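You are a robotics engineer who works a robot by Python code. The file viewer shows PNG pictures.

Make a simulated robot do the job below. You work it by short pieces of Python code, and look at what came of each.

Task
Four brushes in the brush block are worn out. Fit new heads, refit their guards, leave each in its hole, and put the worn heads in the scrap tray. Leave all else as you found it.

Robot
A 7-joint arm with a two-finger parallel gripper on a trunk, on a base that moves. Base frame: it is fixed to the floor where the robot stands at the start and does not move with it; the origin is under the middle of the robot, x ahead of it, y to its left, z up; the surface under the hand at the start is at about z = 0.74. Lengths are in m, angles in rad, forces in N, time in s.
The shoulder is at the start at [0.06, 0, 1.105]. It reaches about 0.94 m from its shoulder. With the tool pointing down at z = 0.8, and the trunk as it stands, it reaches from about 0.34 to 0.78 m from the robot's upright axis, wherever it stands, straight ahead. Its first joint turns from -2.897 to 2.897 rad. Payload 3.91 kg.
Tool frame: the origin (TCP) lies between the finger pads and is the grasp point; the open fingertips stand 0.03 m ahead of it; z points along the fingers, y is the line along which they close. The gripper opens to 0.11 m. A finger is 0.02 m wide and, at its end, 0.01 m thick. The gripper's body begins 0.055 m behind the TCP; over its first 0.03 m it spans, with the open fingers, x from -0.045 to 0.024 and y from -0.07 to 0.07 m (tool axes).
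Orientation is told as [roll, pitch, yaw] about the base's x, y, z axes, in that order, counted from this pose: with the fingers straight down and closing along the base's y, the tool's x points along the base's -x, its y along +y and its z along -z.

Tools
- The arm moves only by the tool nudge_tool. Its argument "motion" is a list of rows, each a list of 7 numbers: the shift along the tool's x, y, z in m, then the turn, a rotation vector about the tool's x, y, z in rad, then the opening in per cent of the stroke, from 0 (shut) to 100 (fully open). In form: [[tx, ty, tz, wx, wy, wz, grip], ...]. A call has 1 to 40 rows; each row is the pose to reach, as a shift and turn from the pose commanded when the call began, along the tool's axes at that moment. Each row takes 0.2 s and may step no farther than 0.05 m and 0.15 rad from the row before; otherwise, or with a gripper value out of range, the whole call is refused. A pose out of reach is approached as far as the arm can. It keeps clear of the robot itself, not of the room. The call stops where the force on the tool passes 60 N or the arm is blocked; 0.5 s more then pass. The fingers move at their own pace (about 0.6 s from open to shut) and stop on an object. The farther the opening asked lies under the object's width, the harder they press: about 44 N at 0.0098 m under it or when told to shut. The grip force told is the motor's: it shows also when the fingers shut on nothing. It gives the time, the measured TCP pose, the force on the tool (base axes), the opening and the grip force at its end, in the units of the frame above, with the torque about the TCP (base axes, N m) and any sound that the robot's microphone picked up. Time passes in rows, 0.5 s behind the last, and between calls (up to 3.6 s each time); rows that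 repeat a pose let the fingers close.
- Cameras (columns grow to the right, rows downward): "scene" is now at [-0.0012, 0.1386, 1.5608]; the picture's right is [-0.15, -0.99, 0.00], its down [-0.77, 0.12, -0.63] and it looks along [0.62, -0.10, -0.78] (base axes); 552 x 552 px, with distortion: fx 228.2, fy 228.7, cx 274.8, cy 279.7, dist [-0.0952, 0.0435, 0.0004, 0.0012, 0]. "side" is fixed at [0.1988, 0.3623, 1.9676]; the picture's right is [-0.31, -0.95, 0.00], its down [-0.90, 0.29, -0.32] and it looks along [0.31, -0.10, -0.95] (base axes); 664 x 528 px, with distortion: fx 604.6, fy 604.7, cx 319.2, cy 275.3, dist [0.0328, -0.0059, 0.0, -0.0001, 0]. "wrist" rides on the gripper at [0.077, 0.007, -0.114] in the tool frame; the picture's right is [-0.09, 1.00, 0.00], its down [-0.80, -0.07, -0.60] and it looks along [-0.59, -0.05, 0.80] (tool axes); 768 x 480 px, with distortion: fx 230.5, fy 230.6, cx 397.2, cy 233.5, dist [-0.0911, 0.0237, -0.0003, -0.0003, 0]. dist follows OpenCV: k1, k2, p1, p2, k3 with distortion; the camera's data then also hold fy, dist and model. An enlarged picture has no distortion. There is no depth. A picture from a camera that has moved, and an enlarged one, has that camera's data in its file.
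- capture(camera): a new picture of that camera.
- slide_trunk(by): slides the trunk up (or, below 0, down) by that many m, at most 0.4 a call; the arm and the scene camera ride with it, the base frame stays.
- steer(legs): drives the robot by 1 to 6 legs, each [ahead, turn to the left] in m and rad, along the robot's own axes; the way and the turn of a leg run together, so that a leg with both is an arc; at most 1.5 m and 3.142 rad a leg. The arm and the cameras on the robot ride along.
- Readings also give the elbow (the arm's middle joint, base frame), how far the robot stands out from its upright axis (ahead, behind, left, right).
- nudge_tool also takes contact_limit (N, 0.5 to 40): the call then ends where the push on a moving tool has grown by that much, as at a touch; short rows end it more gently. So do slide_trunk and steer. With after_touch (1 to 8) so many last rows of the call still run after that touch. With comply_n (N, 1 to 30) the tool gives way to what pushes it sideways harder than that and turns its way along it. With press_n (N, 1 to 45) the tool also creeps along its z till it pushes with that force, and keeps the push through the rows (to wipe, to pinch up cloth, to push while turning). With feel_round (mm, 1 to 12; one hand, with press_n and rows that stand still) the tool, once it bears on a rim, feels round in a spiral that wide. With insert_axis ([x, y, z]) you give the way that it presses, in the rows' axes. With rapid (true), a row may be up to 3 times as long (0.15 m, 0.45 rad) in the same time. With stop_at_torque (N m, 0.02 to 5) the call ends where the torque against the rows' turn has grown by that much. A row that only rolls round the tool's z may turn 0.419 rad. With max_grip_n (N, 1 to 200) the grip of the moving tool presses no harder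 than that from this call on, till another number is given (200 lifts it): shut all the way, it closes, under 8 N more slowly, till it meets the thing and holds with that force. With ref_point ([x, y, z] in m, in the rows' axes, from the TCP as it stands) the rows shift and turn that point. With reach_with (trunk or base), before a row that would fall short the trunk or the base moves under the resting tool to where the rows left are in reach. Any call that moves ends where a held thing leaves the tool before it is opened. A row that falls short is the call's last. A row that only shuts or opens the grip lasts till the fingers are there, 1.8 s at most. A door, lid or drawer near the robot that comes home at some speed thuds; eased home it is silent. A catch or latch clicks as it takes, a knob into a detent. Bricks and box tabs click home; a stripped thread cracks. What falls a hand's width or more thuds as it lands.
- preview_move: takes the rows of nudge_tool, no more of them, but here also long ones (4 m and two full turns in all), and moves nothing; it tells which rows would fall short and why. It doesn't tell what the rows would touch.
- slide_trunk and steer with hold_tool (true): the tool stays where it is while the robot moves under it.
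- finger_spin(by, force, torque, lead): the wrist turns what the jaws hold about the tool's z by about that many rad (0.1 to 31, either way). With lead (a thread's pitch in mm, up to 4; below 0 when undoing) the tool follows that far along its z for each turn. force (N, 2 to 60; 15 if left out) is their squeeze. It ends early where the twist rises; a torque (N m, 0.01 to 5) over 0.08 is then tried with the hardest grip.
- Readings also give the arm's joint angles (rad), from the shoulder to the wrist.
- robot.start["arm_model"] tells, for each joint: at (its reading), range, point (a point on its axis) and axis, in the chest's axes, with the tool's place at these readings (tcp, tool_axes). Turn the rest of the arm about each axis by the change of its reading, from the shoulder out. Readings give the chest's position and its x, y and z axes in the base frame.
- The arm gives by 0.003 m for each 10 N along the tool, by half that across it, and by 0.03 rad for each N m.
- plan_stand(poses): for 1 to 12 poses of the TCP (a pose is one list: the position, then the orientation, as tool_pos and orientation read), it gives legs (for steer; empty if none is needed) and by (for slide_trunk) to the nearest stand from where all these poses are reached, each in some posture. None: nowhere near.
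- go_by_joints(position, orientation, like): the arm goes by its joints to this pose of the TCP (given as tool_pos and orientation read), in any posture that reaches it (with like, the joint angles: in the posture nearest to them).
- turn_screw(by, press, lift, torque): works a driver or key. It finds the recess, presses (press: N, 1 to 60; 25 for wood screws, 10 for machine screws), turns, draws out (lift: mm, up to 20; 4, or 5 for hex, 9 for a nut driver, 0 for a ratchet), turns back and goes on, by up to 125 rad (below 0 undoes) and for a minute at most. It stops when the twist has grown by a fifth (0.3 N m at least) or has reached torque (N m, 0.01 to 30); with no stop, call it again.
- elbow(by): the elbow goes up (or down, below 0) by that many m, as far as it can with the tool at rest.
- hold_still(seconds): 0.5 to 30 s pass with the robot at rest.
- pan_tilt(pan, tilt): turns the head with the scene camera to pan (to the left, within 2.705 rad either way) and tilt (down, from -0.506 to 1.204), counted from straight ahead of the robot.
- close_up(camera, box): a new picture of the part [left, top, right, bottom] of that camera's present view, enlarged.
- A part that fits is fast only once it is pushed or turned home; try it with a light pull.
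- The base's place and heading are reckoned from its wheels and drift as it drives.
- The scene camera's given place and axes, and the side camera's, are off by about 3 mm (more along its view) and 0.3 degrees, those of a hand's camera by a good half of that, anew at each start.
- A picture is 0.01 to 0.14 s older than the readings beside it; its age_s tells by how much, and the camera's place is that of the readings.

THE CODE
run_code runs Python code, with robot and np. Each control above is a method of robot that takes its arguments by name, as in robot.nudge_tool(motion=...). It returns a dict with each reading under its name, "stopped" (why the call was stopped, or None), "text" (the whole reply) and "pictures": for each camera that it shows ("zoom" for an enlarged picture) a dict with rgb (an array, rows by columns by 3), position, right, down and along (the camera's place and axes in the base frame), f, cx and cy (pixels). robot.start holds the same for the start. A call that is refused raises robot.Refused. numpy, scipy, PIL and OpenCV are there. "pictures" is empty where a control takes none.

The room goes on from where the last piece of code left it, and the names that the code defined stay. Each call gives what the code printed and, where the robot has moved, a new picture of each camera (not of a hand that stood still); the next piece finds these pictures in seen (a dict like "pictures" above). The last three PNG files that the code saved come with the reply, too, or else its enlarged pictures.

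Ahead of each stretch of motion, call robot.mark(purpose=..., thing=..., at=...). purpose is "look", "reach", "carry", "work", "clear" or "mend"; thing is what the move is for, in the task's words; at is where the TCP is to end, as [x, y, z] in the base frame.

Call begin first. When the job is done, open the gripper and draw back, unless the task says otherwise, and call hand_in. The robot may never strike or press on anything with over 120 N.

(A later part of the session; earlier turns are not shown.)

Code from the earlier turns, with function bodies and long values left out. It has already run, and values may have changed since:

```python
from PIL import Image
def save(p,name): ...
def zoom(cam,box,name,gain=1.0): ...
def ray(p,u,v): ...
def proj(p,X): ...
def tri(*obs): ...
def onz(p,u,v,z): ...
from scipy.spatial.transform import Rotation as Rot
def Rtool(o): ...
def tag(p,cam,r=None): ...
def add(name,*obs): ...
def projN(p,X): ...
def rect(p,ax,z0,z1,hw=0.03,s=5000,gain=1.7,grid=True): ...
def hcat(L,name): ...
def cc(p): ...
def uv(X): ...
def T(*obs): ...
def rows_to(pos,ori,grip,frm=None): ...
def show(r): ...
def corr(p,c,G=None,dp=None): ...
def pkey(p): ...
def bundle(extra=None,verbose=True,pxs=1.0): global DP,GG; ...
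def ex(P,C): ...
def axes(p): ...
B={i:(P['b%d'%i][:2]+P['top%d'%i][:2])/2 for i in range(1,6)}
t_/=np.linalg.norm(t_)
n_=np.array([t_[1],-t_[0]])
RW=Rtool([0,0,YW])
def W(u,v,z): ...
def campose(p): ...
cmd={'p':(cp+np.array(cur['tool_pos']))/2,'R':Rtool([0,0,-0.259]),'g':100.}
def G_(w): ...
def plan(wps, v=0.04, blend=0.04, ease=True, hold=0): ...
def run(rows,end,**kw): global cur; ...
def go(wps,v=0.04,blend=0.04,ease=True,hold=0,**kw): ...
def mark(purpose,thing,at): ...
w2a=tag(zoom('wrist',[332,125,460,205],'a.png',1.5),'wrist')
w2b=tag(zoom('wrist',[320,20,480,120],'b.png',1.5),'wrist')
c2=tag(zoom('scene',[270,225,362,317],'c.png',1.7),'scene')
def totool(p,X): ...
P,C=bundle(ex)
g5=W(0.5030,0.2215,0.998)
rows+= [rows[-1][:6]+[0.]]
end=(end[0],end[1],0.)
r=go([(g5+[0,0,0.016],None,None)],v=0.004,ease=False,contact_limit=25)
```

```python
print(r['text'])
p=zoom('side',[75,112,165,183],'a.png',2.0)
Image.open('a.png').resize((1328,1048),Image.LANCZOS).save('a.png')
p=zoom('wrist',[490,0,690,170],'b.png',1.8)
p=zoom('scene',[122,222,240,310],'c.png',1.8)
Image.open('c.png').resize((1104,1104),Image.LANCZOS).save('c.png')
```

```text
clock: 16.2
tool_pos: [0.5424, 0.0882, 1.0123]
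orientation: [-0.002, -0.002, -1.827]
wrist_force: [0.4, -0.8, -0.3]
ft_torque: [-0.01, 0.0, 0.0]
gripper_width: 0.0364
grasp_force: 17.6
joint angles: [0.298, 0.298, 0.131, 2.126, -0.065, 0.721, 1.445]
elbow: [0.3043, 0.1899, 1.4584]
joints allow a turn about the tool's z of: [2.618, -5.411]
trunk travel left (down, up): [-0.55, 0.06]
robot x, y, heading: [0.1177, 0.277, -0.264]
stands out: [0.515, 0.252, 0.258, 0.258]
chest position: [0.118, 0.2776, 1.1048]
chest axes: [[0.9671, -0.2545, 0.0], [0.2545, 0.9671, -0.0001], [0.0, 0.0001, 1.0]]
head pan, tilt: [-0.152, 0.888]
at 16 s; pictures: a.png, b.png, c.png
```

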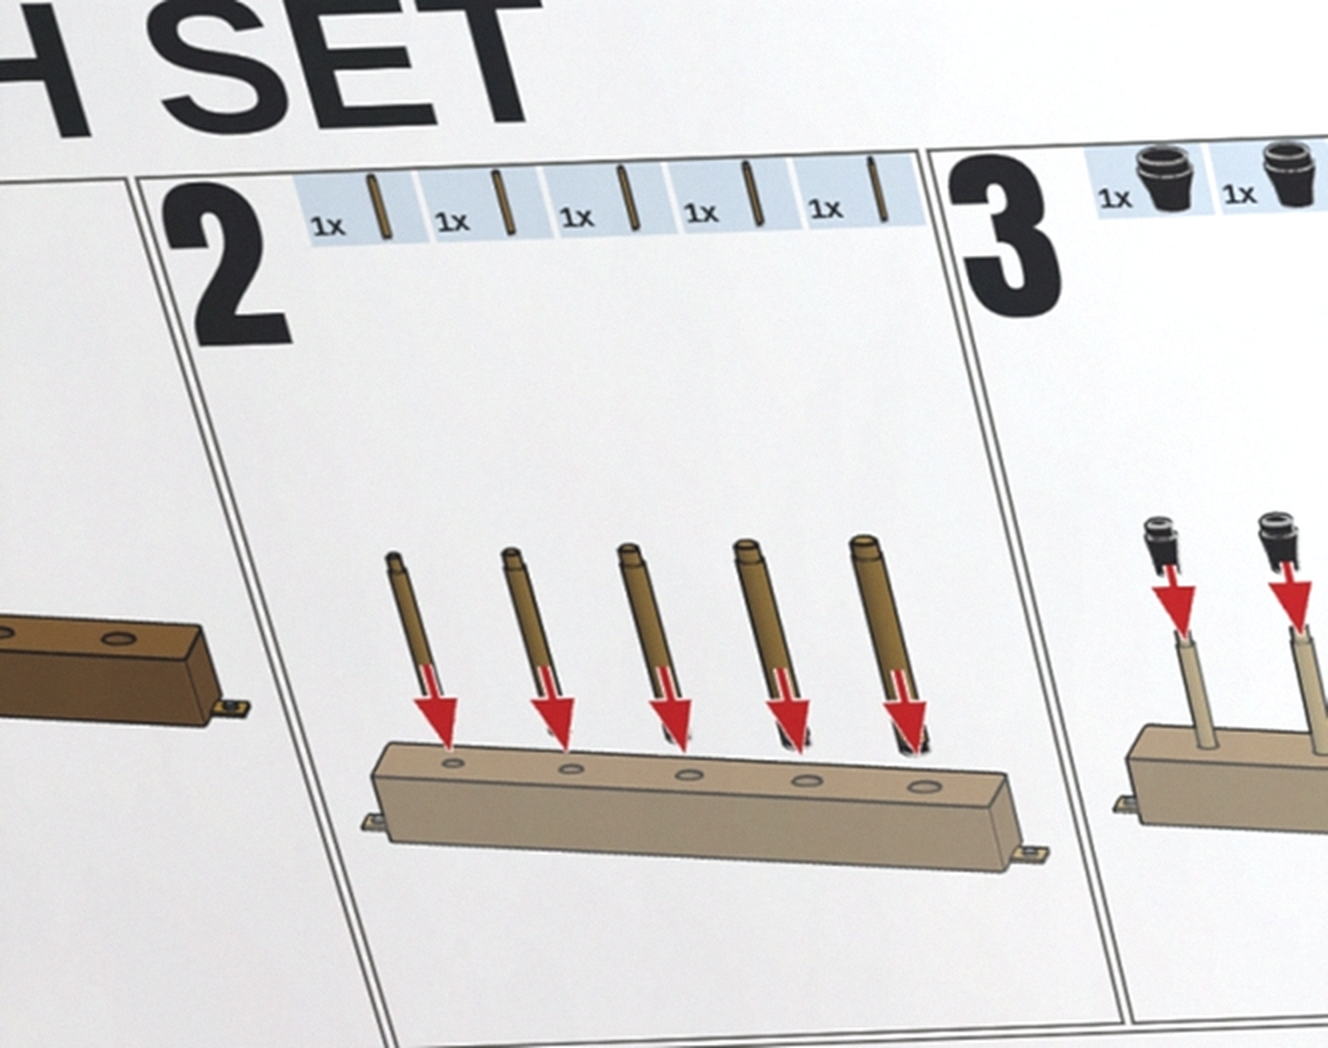

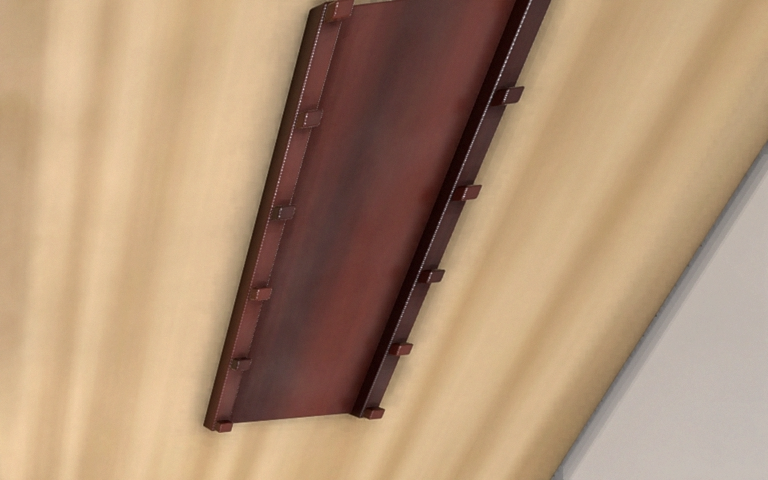

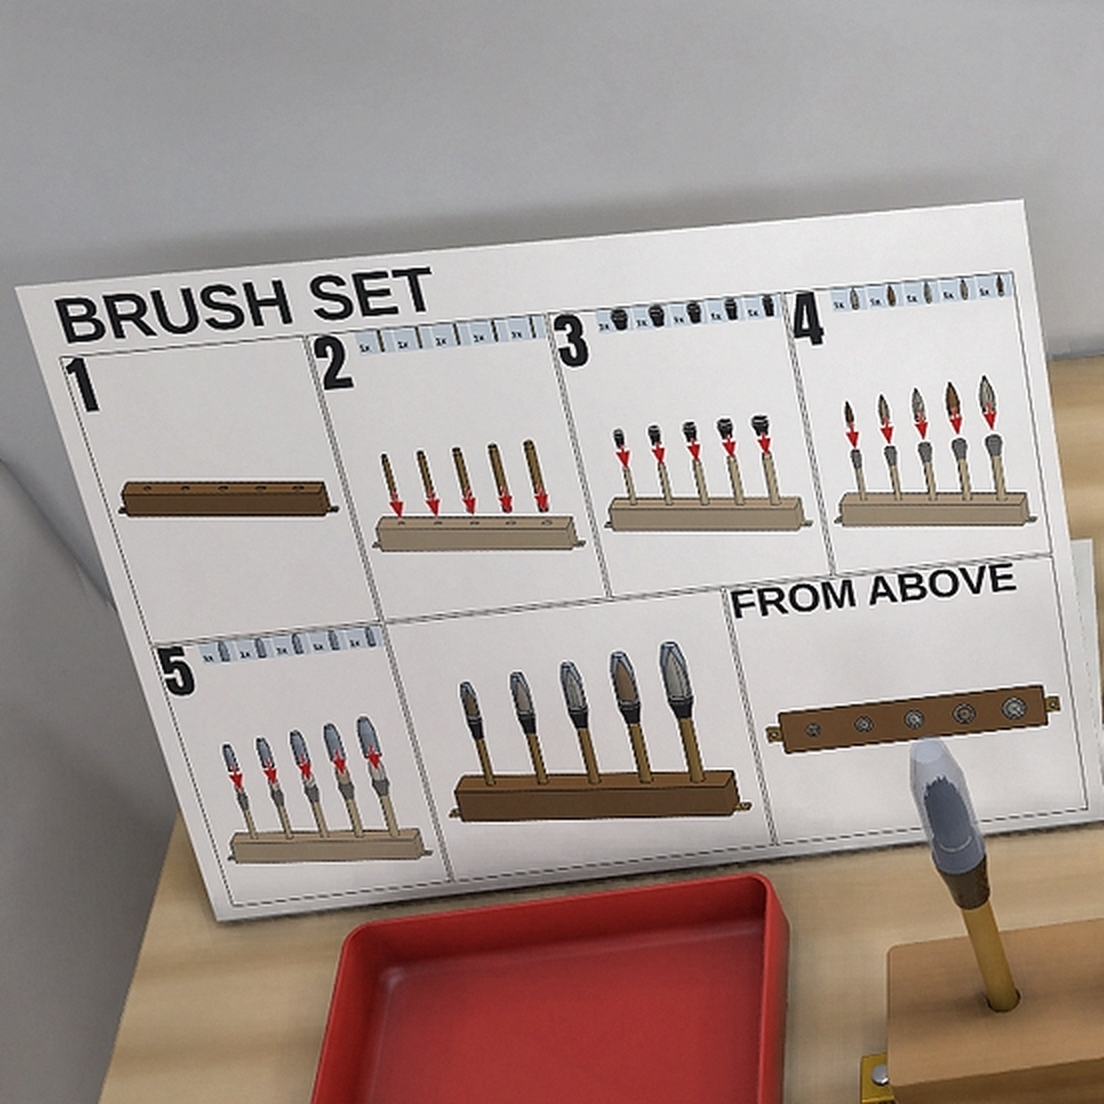

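```python
mark('mend','brush 5 (back down in its hole)',g5)
r=go([(g5+[0,0,-0.002],None,None)],v=0.002,ease=False,contact_limit=2.5)
print(r['text'])
c5=tag(zoom('scene',[270,235,362,327],'b.png',1.7),'scene')
```

```text
stopped: stopped in row 10: the force on the tool changed by as much as was asked; the commanded pose now lies on the row's line, as far along as the tool got | t 18.9 | pos [0.543, 0.087, 0.9979] uv [0.5031 0.222  0.9979] ori [-0.002, -0.002, -1.827] 
 F [0.0, -0.7, 0.1] T [-0.03, 0.01, 0.01] w 0.0364 gf 17.5
 rows 10 read-cmd [0.1 0.5 1.9] cam-cmd [-0.8  0.4  1.5] mm; rot read [-2.   2.   0.5] cam [-3.7  2.8 -2.1]
  ['joint angles: [0.293, 0.332, 0.124, 2.135, -0.07, 0.681, 1.449]', "joints allow a turn about the tool's z of: [2.618, -5.411]", "stopped in row 10: the force on the tool changed by as much as was asked; the commanded pose now lies on the row's line, as far along as the tool got"]
clock: 18.9
tool_pos: [0.543, 0.087, 0.9979]
orientation: [-0.002, -0.002, -1.827]
wrist_force: [0.0, -0.7, 0.1]
ft_torque: [-0.03, 0.01, 0.01]
gripper_width: 0.0364
grasp_force: 17.5
joint angles: [0.293, 0.332, 0.124, 2.135, -0.07, 0.681, 1.449]
elbow: [0.3128, 0.1829, 1.4519]
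joints allow a turn about the tool's z of: [2.618, -5.411]
trunk travel left (down, up): [-0.55, 0.06]
robot x, y, heading: [0.1177, 0.277, -0.264]
stands out: [0.516, 0.252, 0.258, 0.258]
chest position: [0.118, 0.2776, 1.1048]
chest axes: [[0.9671, -0.2545, 0.0], [0.2545, 0.9671, -0.0001], [0.0, 0.0, 1.0]]
head pan, tilt: [-0.152, 0.888]
stopped in row 10: the force on the tool changed by as much as was asked; the commanded pose now lies on the row's line, as far along as the tool got
at 19 s; pictures: scene, wrist, side, b.png
```

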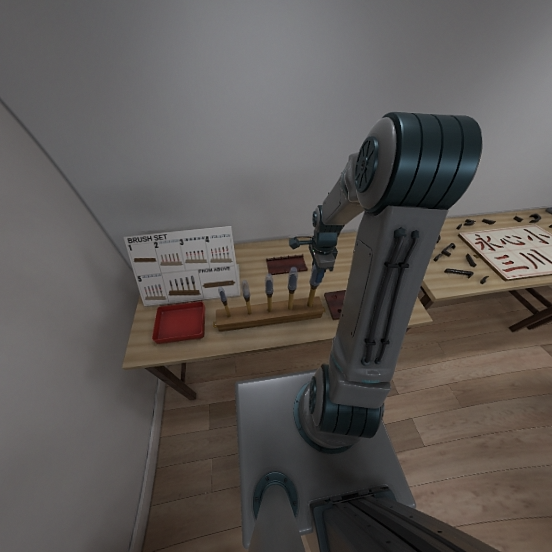

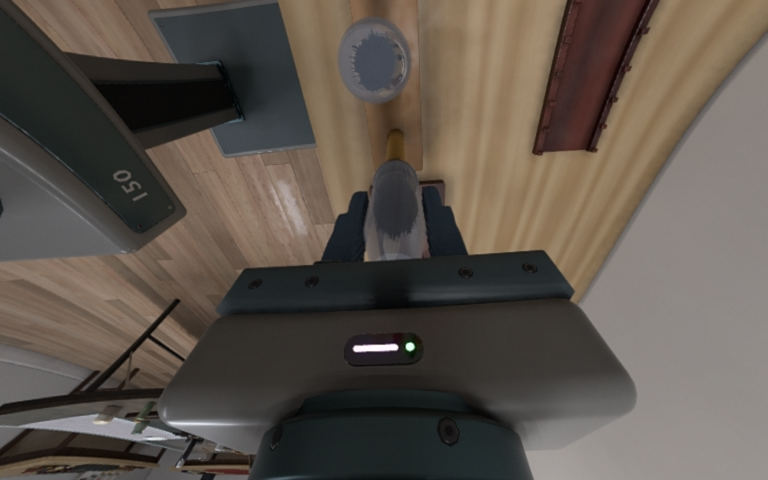

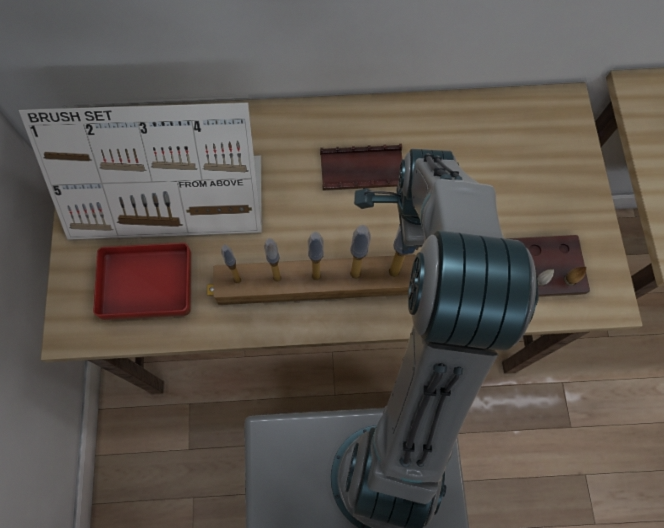

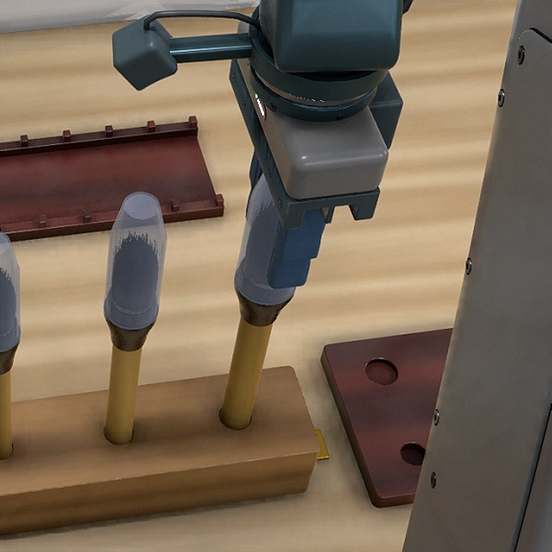

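```python
cmd['p']=W(0.5030,0.2215,0.9975)
T3=np.r_[t_,0.];N3=np.r_[n_,0.]
def leanpose(p0,R0_,piv,th,lift=0.,side=0.,dth=0.):
    Q=Rot.from_rotvec(T3*th).as_matrix()   # th>0: top goes to +u
    return piv+Q@(p0-piv+[0,0,lift]+N3*side), Rot.from_rotvec(T3*(th+dth)).as_matrix()@R0_
def rowof(p,R,g): return [float(a) for a in np.r_[cmd['R'].T@(p-cmd['p']),Rot.from_matrix(cmd['R'].T@R).as_rotvec(),g]]
p0=cmd['p'].copy(); piv=np.r_[p0[:2],0.775]
ths=np.arange(1,19)*0.004
rows=[rowof(*leanpose(p0,RW,piv,th),0.) for th in ths]
print(uv(leanpose(p0,RW,piv,0.03)[0]))
mark('work','brush 5 (lean it so that the handle binds in its hole)',leanpose(p0,RW,piv,0.03)[0])
r=run(rows,(*leanpose(p0,RW,piv,ths[-1]),0.),contact_limit=3)
print(uv(r['cp']),uv(Rot.from_matrix(r['cR']@RW.T).as_rotvec()))
w6=tag(zoom('wrist',[300,130,500,270],'a.png',1.5),'wrist')
```

```text
[0.5097 0.2215 0.9974]
stopped: stopped in row 18: the force on the tool changed by as much as was asked; the commanded pose now lies on the row's line, as far along as the tool got | t 23.0 | pos [0.555, 0.0835, 1.0] uv [0.5156 0.2217 1.    ] ori [-0.068, 0.001, -1.826] 
 F [-2.7, 1.0, -0.3] T [0.03, 0.07, -0.02] w 0.0364 gf 17.5
 rows 18 read-cmd [-3.4  0.2  3.1] cam-cmd [-3.4 -0.2  0.6] mm; rot read [ 1.  -4.   1.5] cam [ 2.  -3.2  1.4]
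  ['joint angles: [0.278, 0.382, 0.119, 2.051, -0.077, 0.778, 1.459]', "joints allow a turn about the tool's z of: [2.618, -5.411]", 'heard: pop', "stopped in row 18: the force on the tool changed by as much as was asked; the commanded pose now lies on the row's line, as far along as the tool got"]
[0.5156 0.2213 0.9975] [0.002  0.0688 0.0015]
at 23 s; pictures: scene, wrist, side, a.png
```

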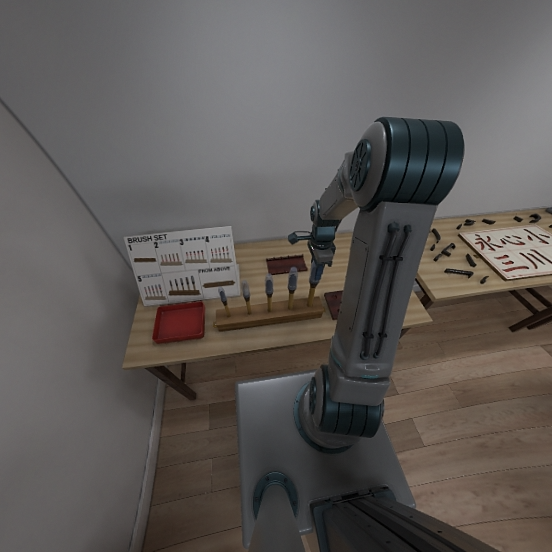

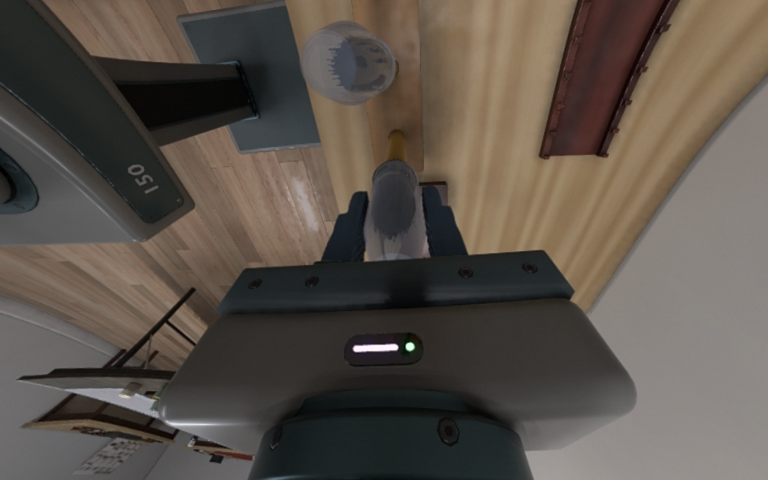

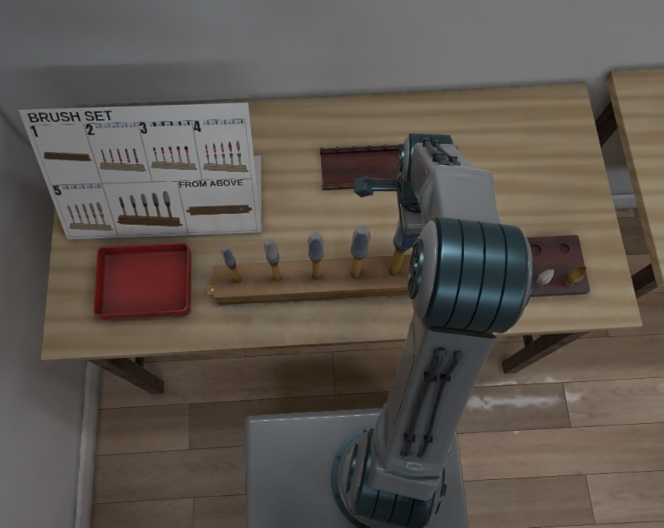

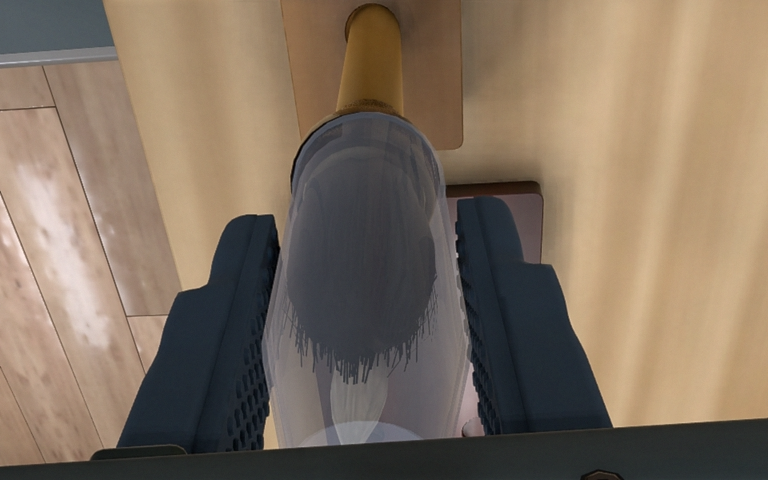

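```python
cmd['p'],cmd['R']=leanpose(p0,RW,piv,0.068)
cmd['p']=W(0.5165,0.2215,0.997)
seq=[(0.064,0.003),(0.058,0.007),(0.050,0.012),(0.040,0.018)]
rows=[rowof(*leanpose(p0,RW,piv,th,l),0.) for th,l in seq]
end=(*leanpose(p0,RW,piv,*seq[-1]),0.)
mark('work','guard of brush 5 (pull off)',end[0])
r=run(rows,end)
w7=tag(zoom('wrist',[300,130,500,270],'a.png',1.5),'wrist')
c7=tag(zoom('scene',[270,235,362,327],'b.png',1.7),'scene')
```

```text
stopped: None | t 24.1 | pos [0.5533, 0.0856, 1.017] uv [0.5134 0.2233 1.017 ] ori [-0.044, -0.004, -1.826] 
 F [0.4, -0.6, -0.2] T [-0.01, 0.0, -0.03] w 0.0364 gf 17.8
 rows 4 read-cmd [0.8 1.8 1.7] cam-cmd [-0.2  1.4  0.9] mm; rot read [-4.   4.   1.5] cam [-3.6  5.4  0.4]
  ['joint angles: [0.279, 0.333, 0.119, 2.061, -0.068, 0.792, 1.452]', "joints allow a turn about the tool's z of: [2.618, -5.411]"]
at 24 s; pictures: scene, wrist, side, a.png, b.png
```

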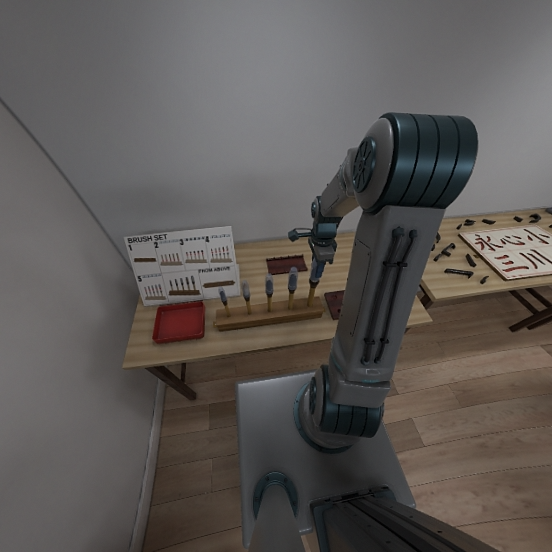

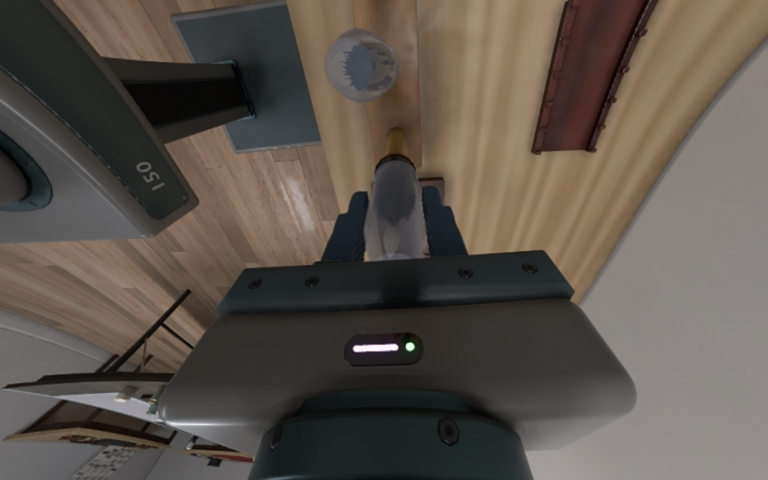

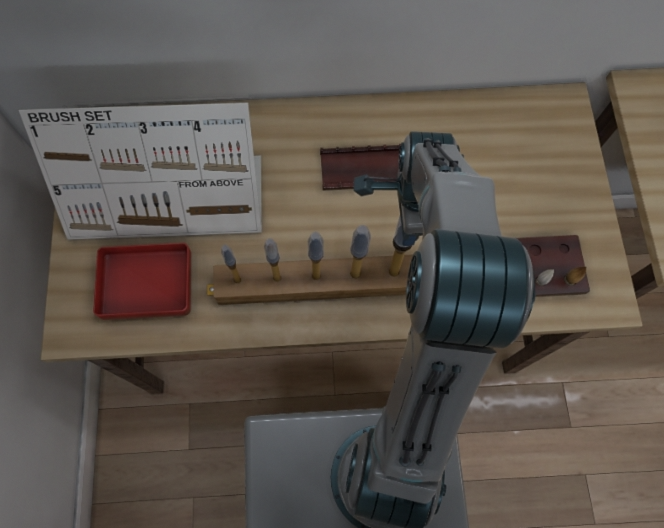

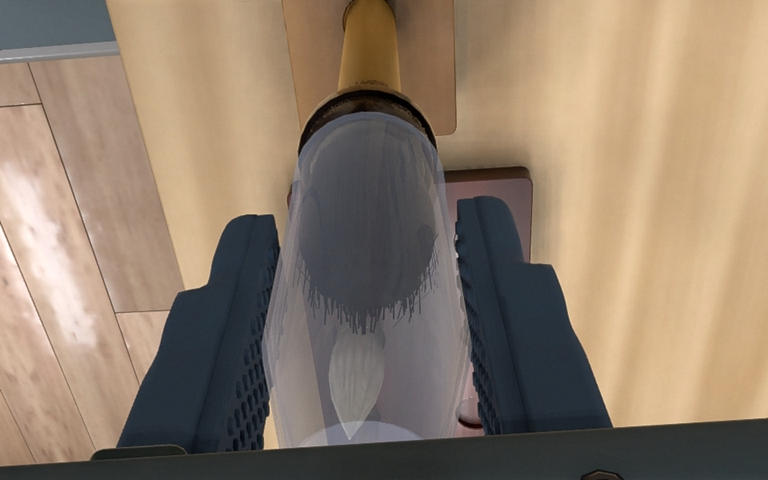

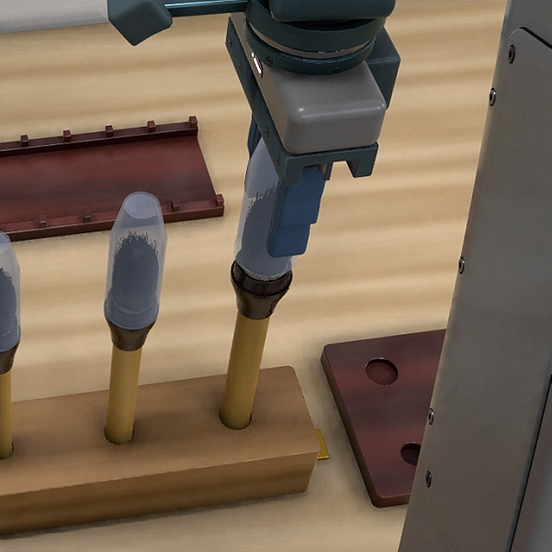

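```python
park5=W(0.65,0.2215,0.802)
mark('carry','guard of brush 5 (stand it on the table)',park5)
r=go([(W(0.5040,0.2215,1.045),RW,None),(W(0.5035,0.2215,1.105),None,None),(W(0.65,0.2215,1.09),None,None),(park5+[0,0,0.014],None,None)],v=0.04,blend=[0.015,0.03,0.09])
r=go([(park5+[0,0,-0.006],None,None)],v=0.0025,ease=False,contact_limit=2.5)
w8=tag(zoom('wrist',[300,130,500,270],'a.png',1.5),'wrist')
c8=tag(zoom('scene',[260,235,352,327],'b.png',1.7),'scene')
```

```text
stopped: None | t 27.3 | pos [0.6847, 0.0503, 0.8154] uv [0.6495 0.2225 0.8154] ori [0.0, -0.001, -1.825] 
 F [-0.3, 0.3, 0.8] T [-0.05, 0.01, 0.01] w 0.0364 gf 17.2
 rows 14 read-cmd [-0.5  1.  -0.6] cam-cmd [-2.2  1.6 -0.9] mm; rot read [-1.  -0.   2.5] cam [-0.4  0.4  1.6]
  ['joint angles: [0.183, 0.951, 0.066, 1.627, -0.101, 0.567, 1.508]', "joints allow a turn about the tool's z of: [2.269, -5.236]"]
stopped: stopped in row 9: the force on the tool changed by as much as was asked; the commanded pose now lies on the row's line, as far along as the tool got | t 30.0 | pos [0.6855, 0.0501, 0.7968] uv [0.6503 0.2225 0.7968] ori [0.0, -0.001, -1.825] 
 F [0.7, 0.6, -0.4] T [0.01, -0.01, -0.03] w 0.0364 gf 17.3
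 rows 9 read-cmd [0.3 1.  0.8] cam-cmd [-0.7  0.6  1.9] mm; rot read [-1.  -0.   2.5] cam [-2.5  0.8  0.9]
  ['joint angles: [0.194, 0.988, 0.08, 1.611, -0.131, 0.548, 1.532]', "joints allow a turn about the tool's z of: [2.269, -5.236]", "stopped in row 9: the force on the tool changed by as much as was asked; the commanded pose now lies on the row's line, as far along as the tool got"]
at 30 s; pictures: scene, wrist, side, a.png, b.png
```

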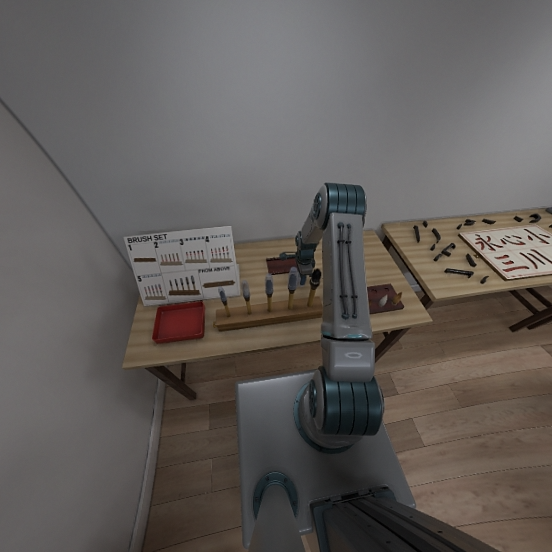

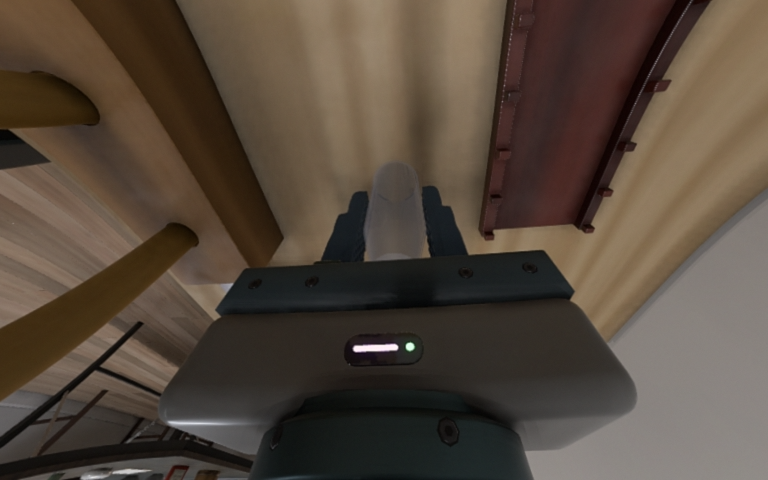

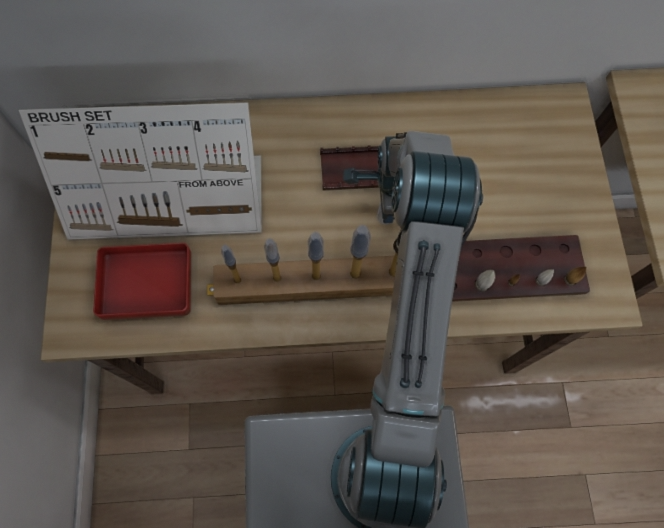

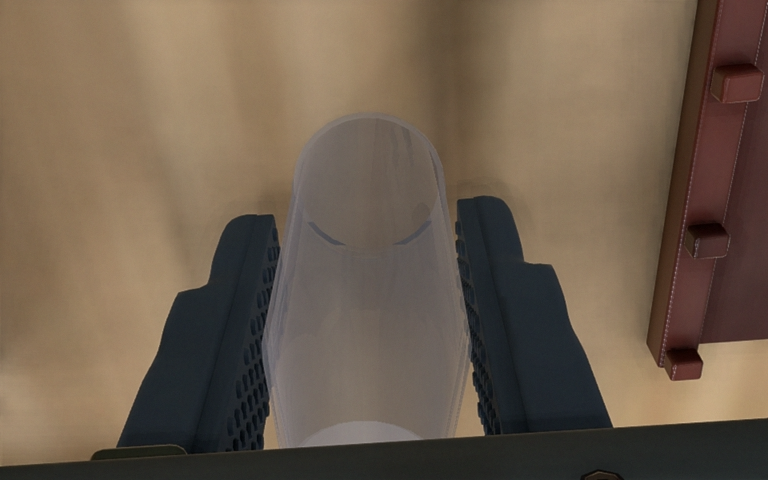

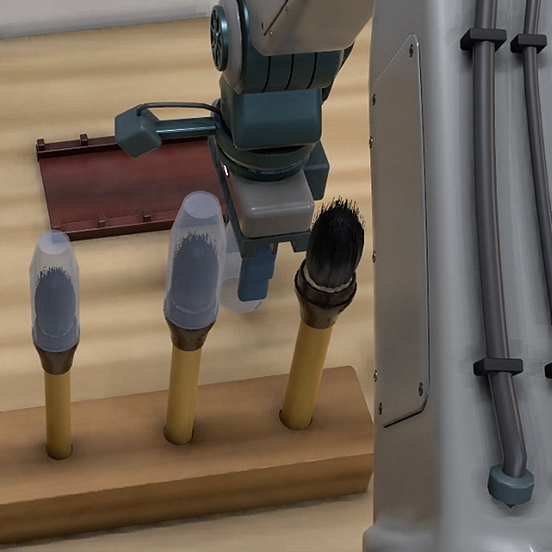

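```python
cmd['p']=W(0.65,0.2215,0.7972); park5=cmd['p'].copy()
rec={5:dict(park=park5.copy(),parkcam=r['cp'].copy(),seat=g5.copy())}
mark('clear','guard of brush 5',park5+[0,0,0.09])
rows,end=plan([(park5+[0,0,0.0005],None,G_(0.054))]); run([rows[-1]],end) if False else None
rows0=[rowof(cmd['p'],cmd['R'],G_(0.054))]
cmd['g']=G_(0.054)
rows,end=plan([(W(0.65,0.2215,1.075),None,None),(W(0.503,0.2215,1.075),None,G_(0.052)),(W(0.503,0.2215,1.05),None,None)],blend=[0.08,0.03])
mark('reach','worn head of brush 5',W(0.503,0.2215,0.99))
r=run(rows0+rows,end)
w9=tag(zoom('wrist',[332,115,460,200],'a.png',1.8),'wrist')
c9=tag(zoom('scene',[270,235,362,327],'b.png',1.7),'scene')
hcat([rect(c9,B[5],0.78,1.04,s=4000),rect(w9,B[5],0.78,1.04,s=4000),rect(c2,B[5],0.78,1.04,s=4000)],'c.png')
```

```text
stopped: None | t 33.5 | pos [0.542, 0.0884, 1.051] uv [0.5018 0.2231 1.051 ] ori [0.002, -0.002, -1.827] 
 F [-0.1, 0.4, 0.1] T [-0.02, 0.02, 0.0] w 0.0527 gf 0.1
 rows 14 read-cmd [-1.2  1.6  1. ] cam-cmd [-1.4  0.7  0.8] mm; rot read [-2.  -2.   0.5] cam [-1.1  2.   0.5]
  ['joint angles: [0.276, 0.229, 0.101, 2.089, -0.031, 0.822, 1.415]', "joints allow a turn about the tool's z of: [1.745, -5.411]"]
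at 33 s; pictures: scene, wrist, side, a.png, b.png, c.png
```

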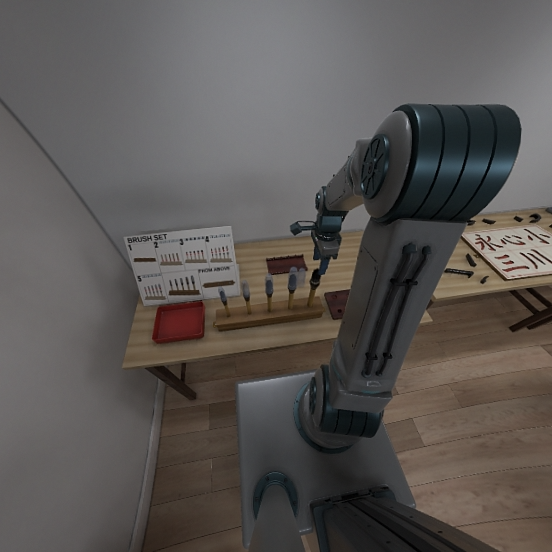

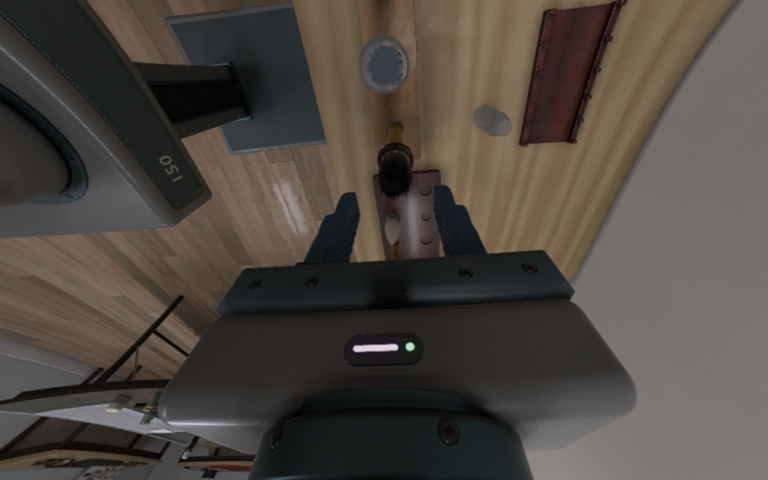

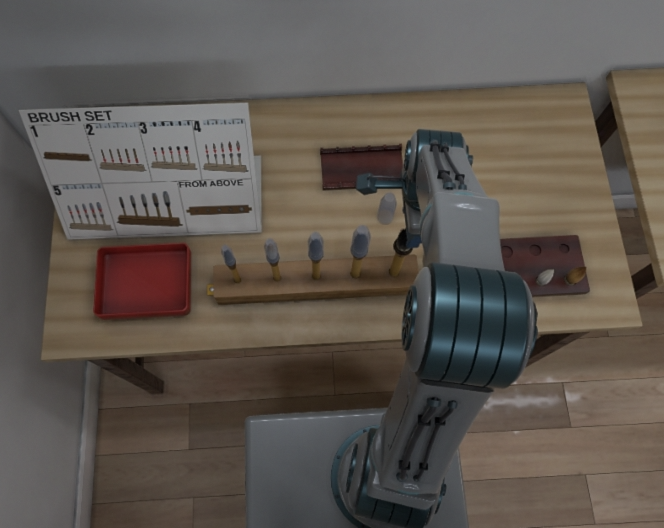

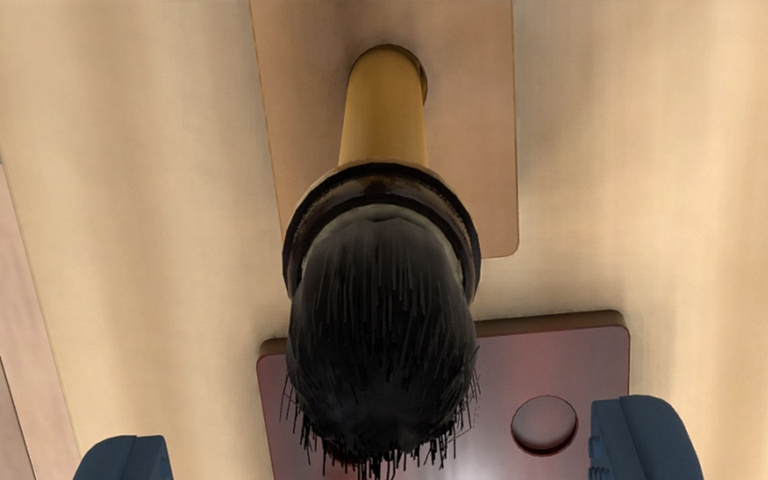

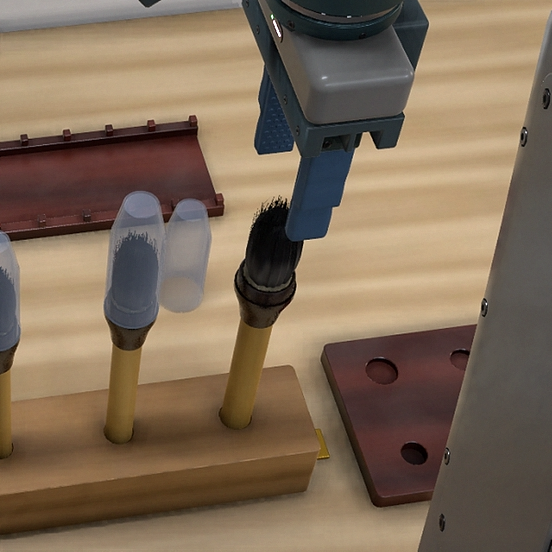

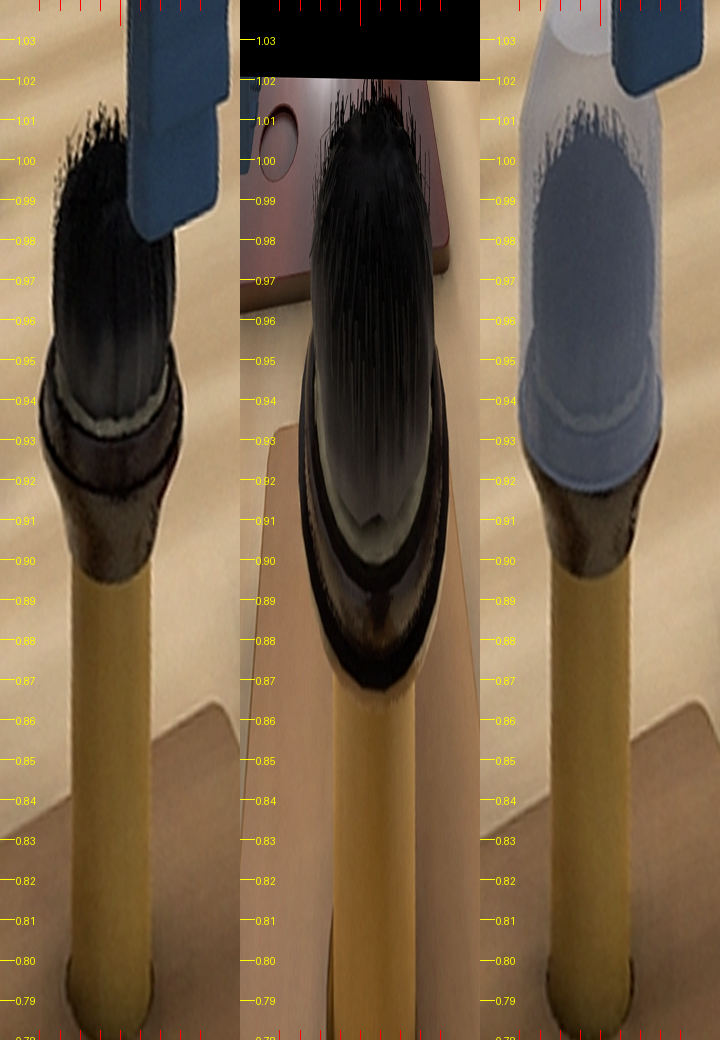

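```python
B={i:(P['b%d'%i][:2]+P['top%d'%i][:2])/2 for i in range(1,6)}
h5=W(0.5030,0.2215,0.984)
mark('reach','worn head of brush 5',h5)
rows,end=plan([(h5,None,G_(0.046))],v=0.03)
rows+= [rows[-1][:6]+[0.]]; end=(end[0],end[1],0.)
r=run(rows,end,max_grip_n=40)
w10=tag(zoom('wrist',[300,130,500,270],'x.png',1.8),'wrist')
p0=cmd['p'].copy(); piv=np.r_[p0[:2],0.775]
def leanpose2(p0,th,ex,zj,lift=0.):
    # lean th about the hole, then ex more about the joint at height zj
    pv=np.r_[p0[:2],0.775]; Q=Rot.from_rotvec(T3*th).as_matrix(); Q2=Rot.from_rotvec(T3*(th+ex)).as_matrix()
    j=pv+Q@np.array([0,0,zj-0.775+lift])
    return j+Q2@np.array([0,0,p0[2]-zj]),Q2@RW
seq=[(0.015,0),(0.03,0),(0.042,0.002),(0.048,0.007),(0.052,0.014),(0.055,0.021),(0.057,0.028),(0.058,0.035)]
rows=[rowof(*leanpose2(p0,th,e,0.944),0.) for th,e in seq]; end=(*leanpose2(p0,*seq[-1],0.944),0.)
mark('work','worn head of brush 5 (rock it loose)',end[0])
r=run(rows,end,contact_limit=7)
print(uv(r['cp']),uv(Rot.from_matrix(r['cR']@RW.T).as_rotvec()))
w11=tag(zoom('wrist',[300,130,500,270],'y.png',1.8),'wrist')
c11=tag(zoom('scene',[270,235,362,327],'z.png',1.9),'scene')
```

```text
stopped: None | t 35.7 | pos [0.5442, 0.0871, 0.9833] uv [0.5043 0.2224 0.9833] ori [0.0, 0.0, -1.827] 
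 F [1.1, 0.2, 0.7] T [0.01, 0.0, 0.0] w 0.0264 gf 44.1
 rows 6 read-cmd [ 1.3  0.9 -0.7] cam-cmd [ 0.  -0.1  2.3] mm; rot read [0.  0.  0.5] cam [-2.4  2.7  0.1]
  ['joint angles: [0.258, 0.354, 0.084, 2.147, -0.049, 0.642, 1.429]', "joints allow a turn about the tool's z of: [2.618, -5.411]"]
stopped: None | t 37.7 | pos [0.5549, 0.0841, 0.985] uv [0.5154 0.2222 0.985 ] ori [-0.068, -0.002, -1.826] 
 F [-2.9, -0.3, 0.1] T [-0.26, -0.69, -0.01] w 0.0264 gf 43.7
 rows 8 read-cmd [-1.1  0.7  1.5] cam-cmd [-0.4  0.9  1.1] mm; rot read [ -2.  -25.    1.5] cam [  0.4 -25.4   1.5]
  ['joint angles: [0.269, 0.408, 0.112, 2.059, -0.082, 0.745, 1.464]', "joints allow a turn about the tool's z of: [2.618, -5.411]"]
[0.5161 0.2224 0.9846] [0.0003 0.0676 0.0015]
at 38 s; pictures: scene, wrist, side, x.png, y.png, z.png
```

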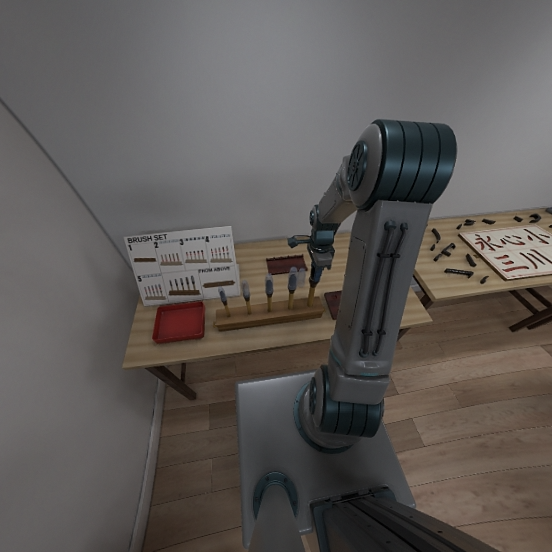

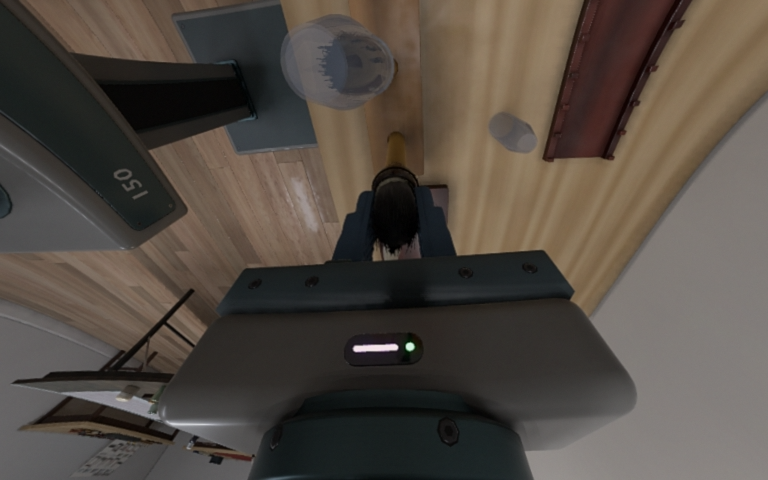

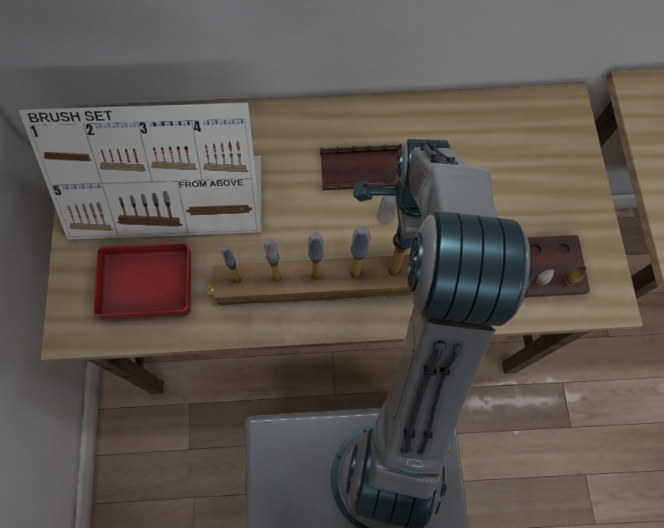

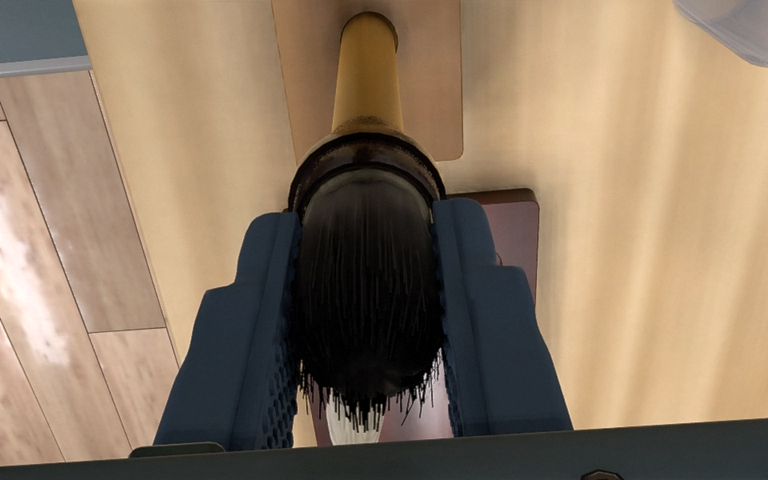

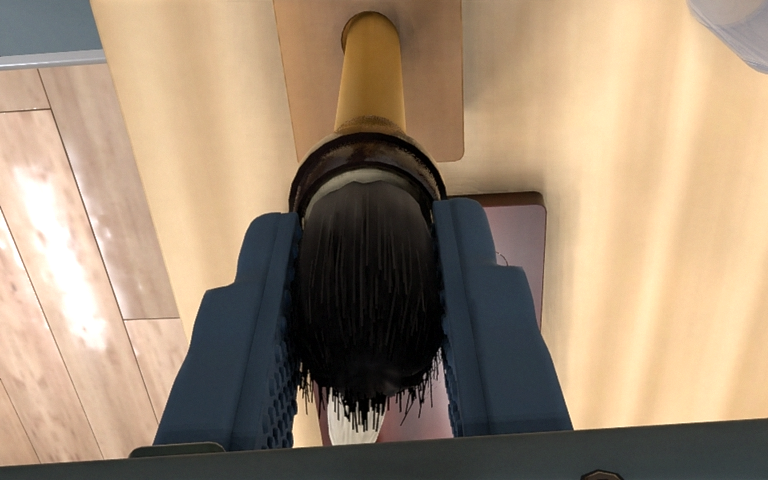

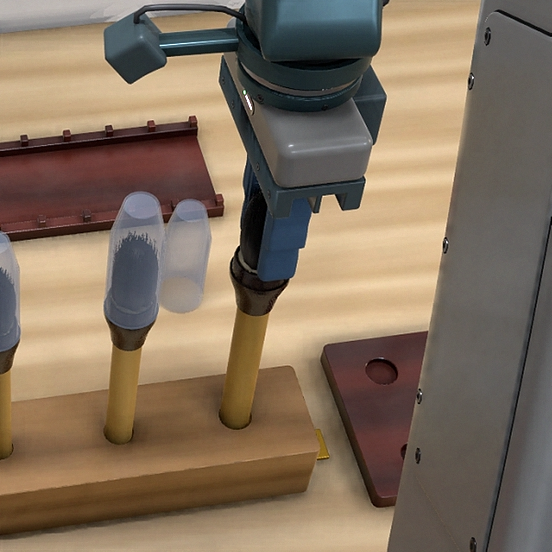

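```python
rows=[rowof(*leanpose2(p0,0.058,0.035,0.944,l),0.) for l in (0.0015,0.003,0.0045,0.006,0.008)]; end=(*leanpose2(p0,0.058,0.035,0.944,0.008),0.)
mark('work','worn head of brush 5 (pull out)',end[0])
r=run(rows,end,contact_limit=30)
print(uv(r['cp']),uv(Rot.from_matrix(r['cR']@RW.T).as_rotvec()))
w12=tag(zoom('wrist',[300,130,500,270],'y.png',1.8),'wrist')
c12=tag(zoom('scene',[270,235,362,327],'z.png',1.9),'scene')
```

```text
stopped: None | t 39.0 | pos [0.5556, 0.0844, 0.9926] uv [0.516  0.2227 0.9926] ori [-0.092, 0.002, -1.825] 
 F [-2.6, 0.1, -0.6] T [0.02, 0.05, -0.02] w 0.0264 gf 43.8
 rows 5 read-cmd [-1.   1.2  1.1] cam-cmd [-0.7  0.5 -0.1] mm; rot read [ 2.  -1.   2.5] cam [1.8 1.4 1.6]
  ['joint angles: [0.267, 0.407, 0.11, 2.037, -0.079, 0.794, 1.464]', "joints allow a turn about the tool's z of: [2.618, -5.411]", 'heard: pop']
[0.5162 0.222  0.9914] [0.0017 0.0944 0.0017]
at 39 s; pictures: scene, wrist, side, y.png, z.png
```

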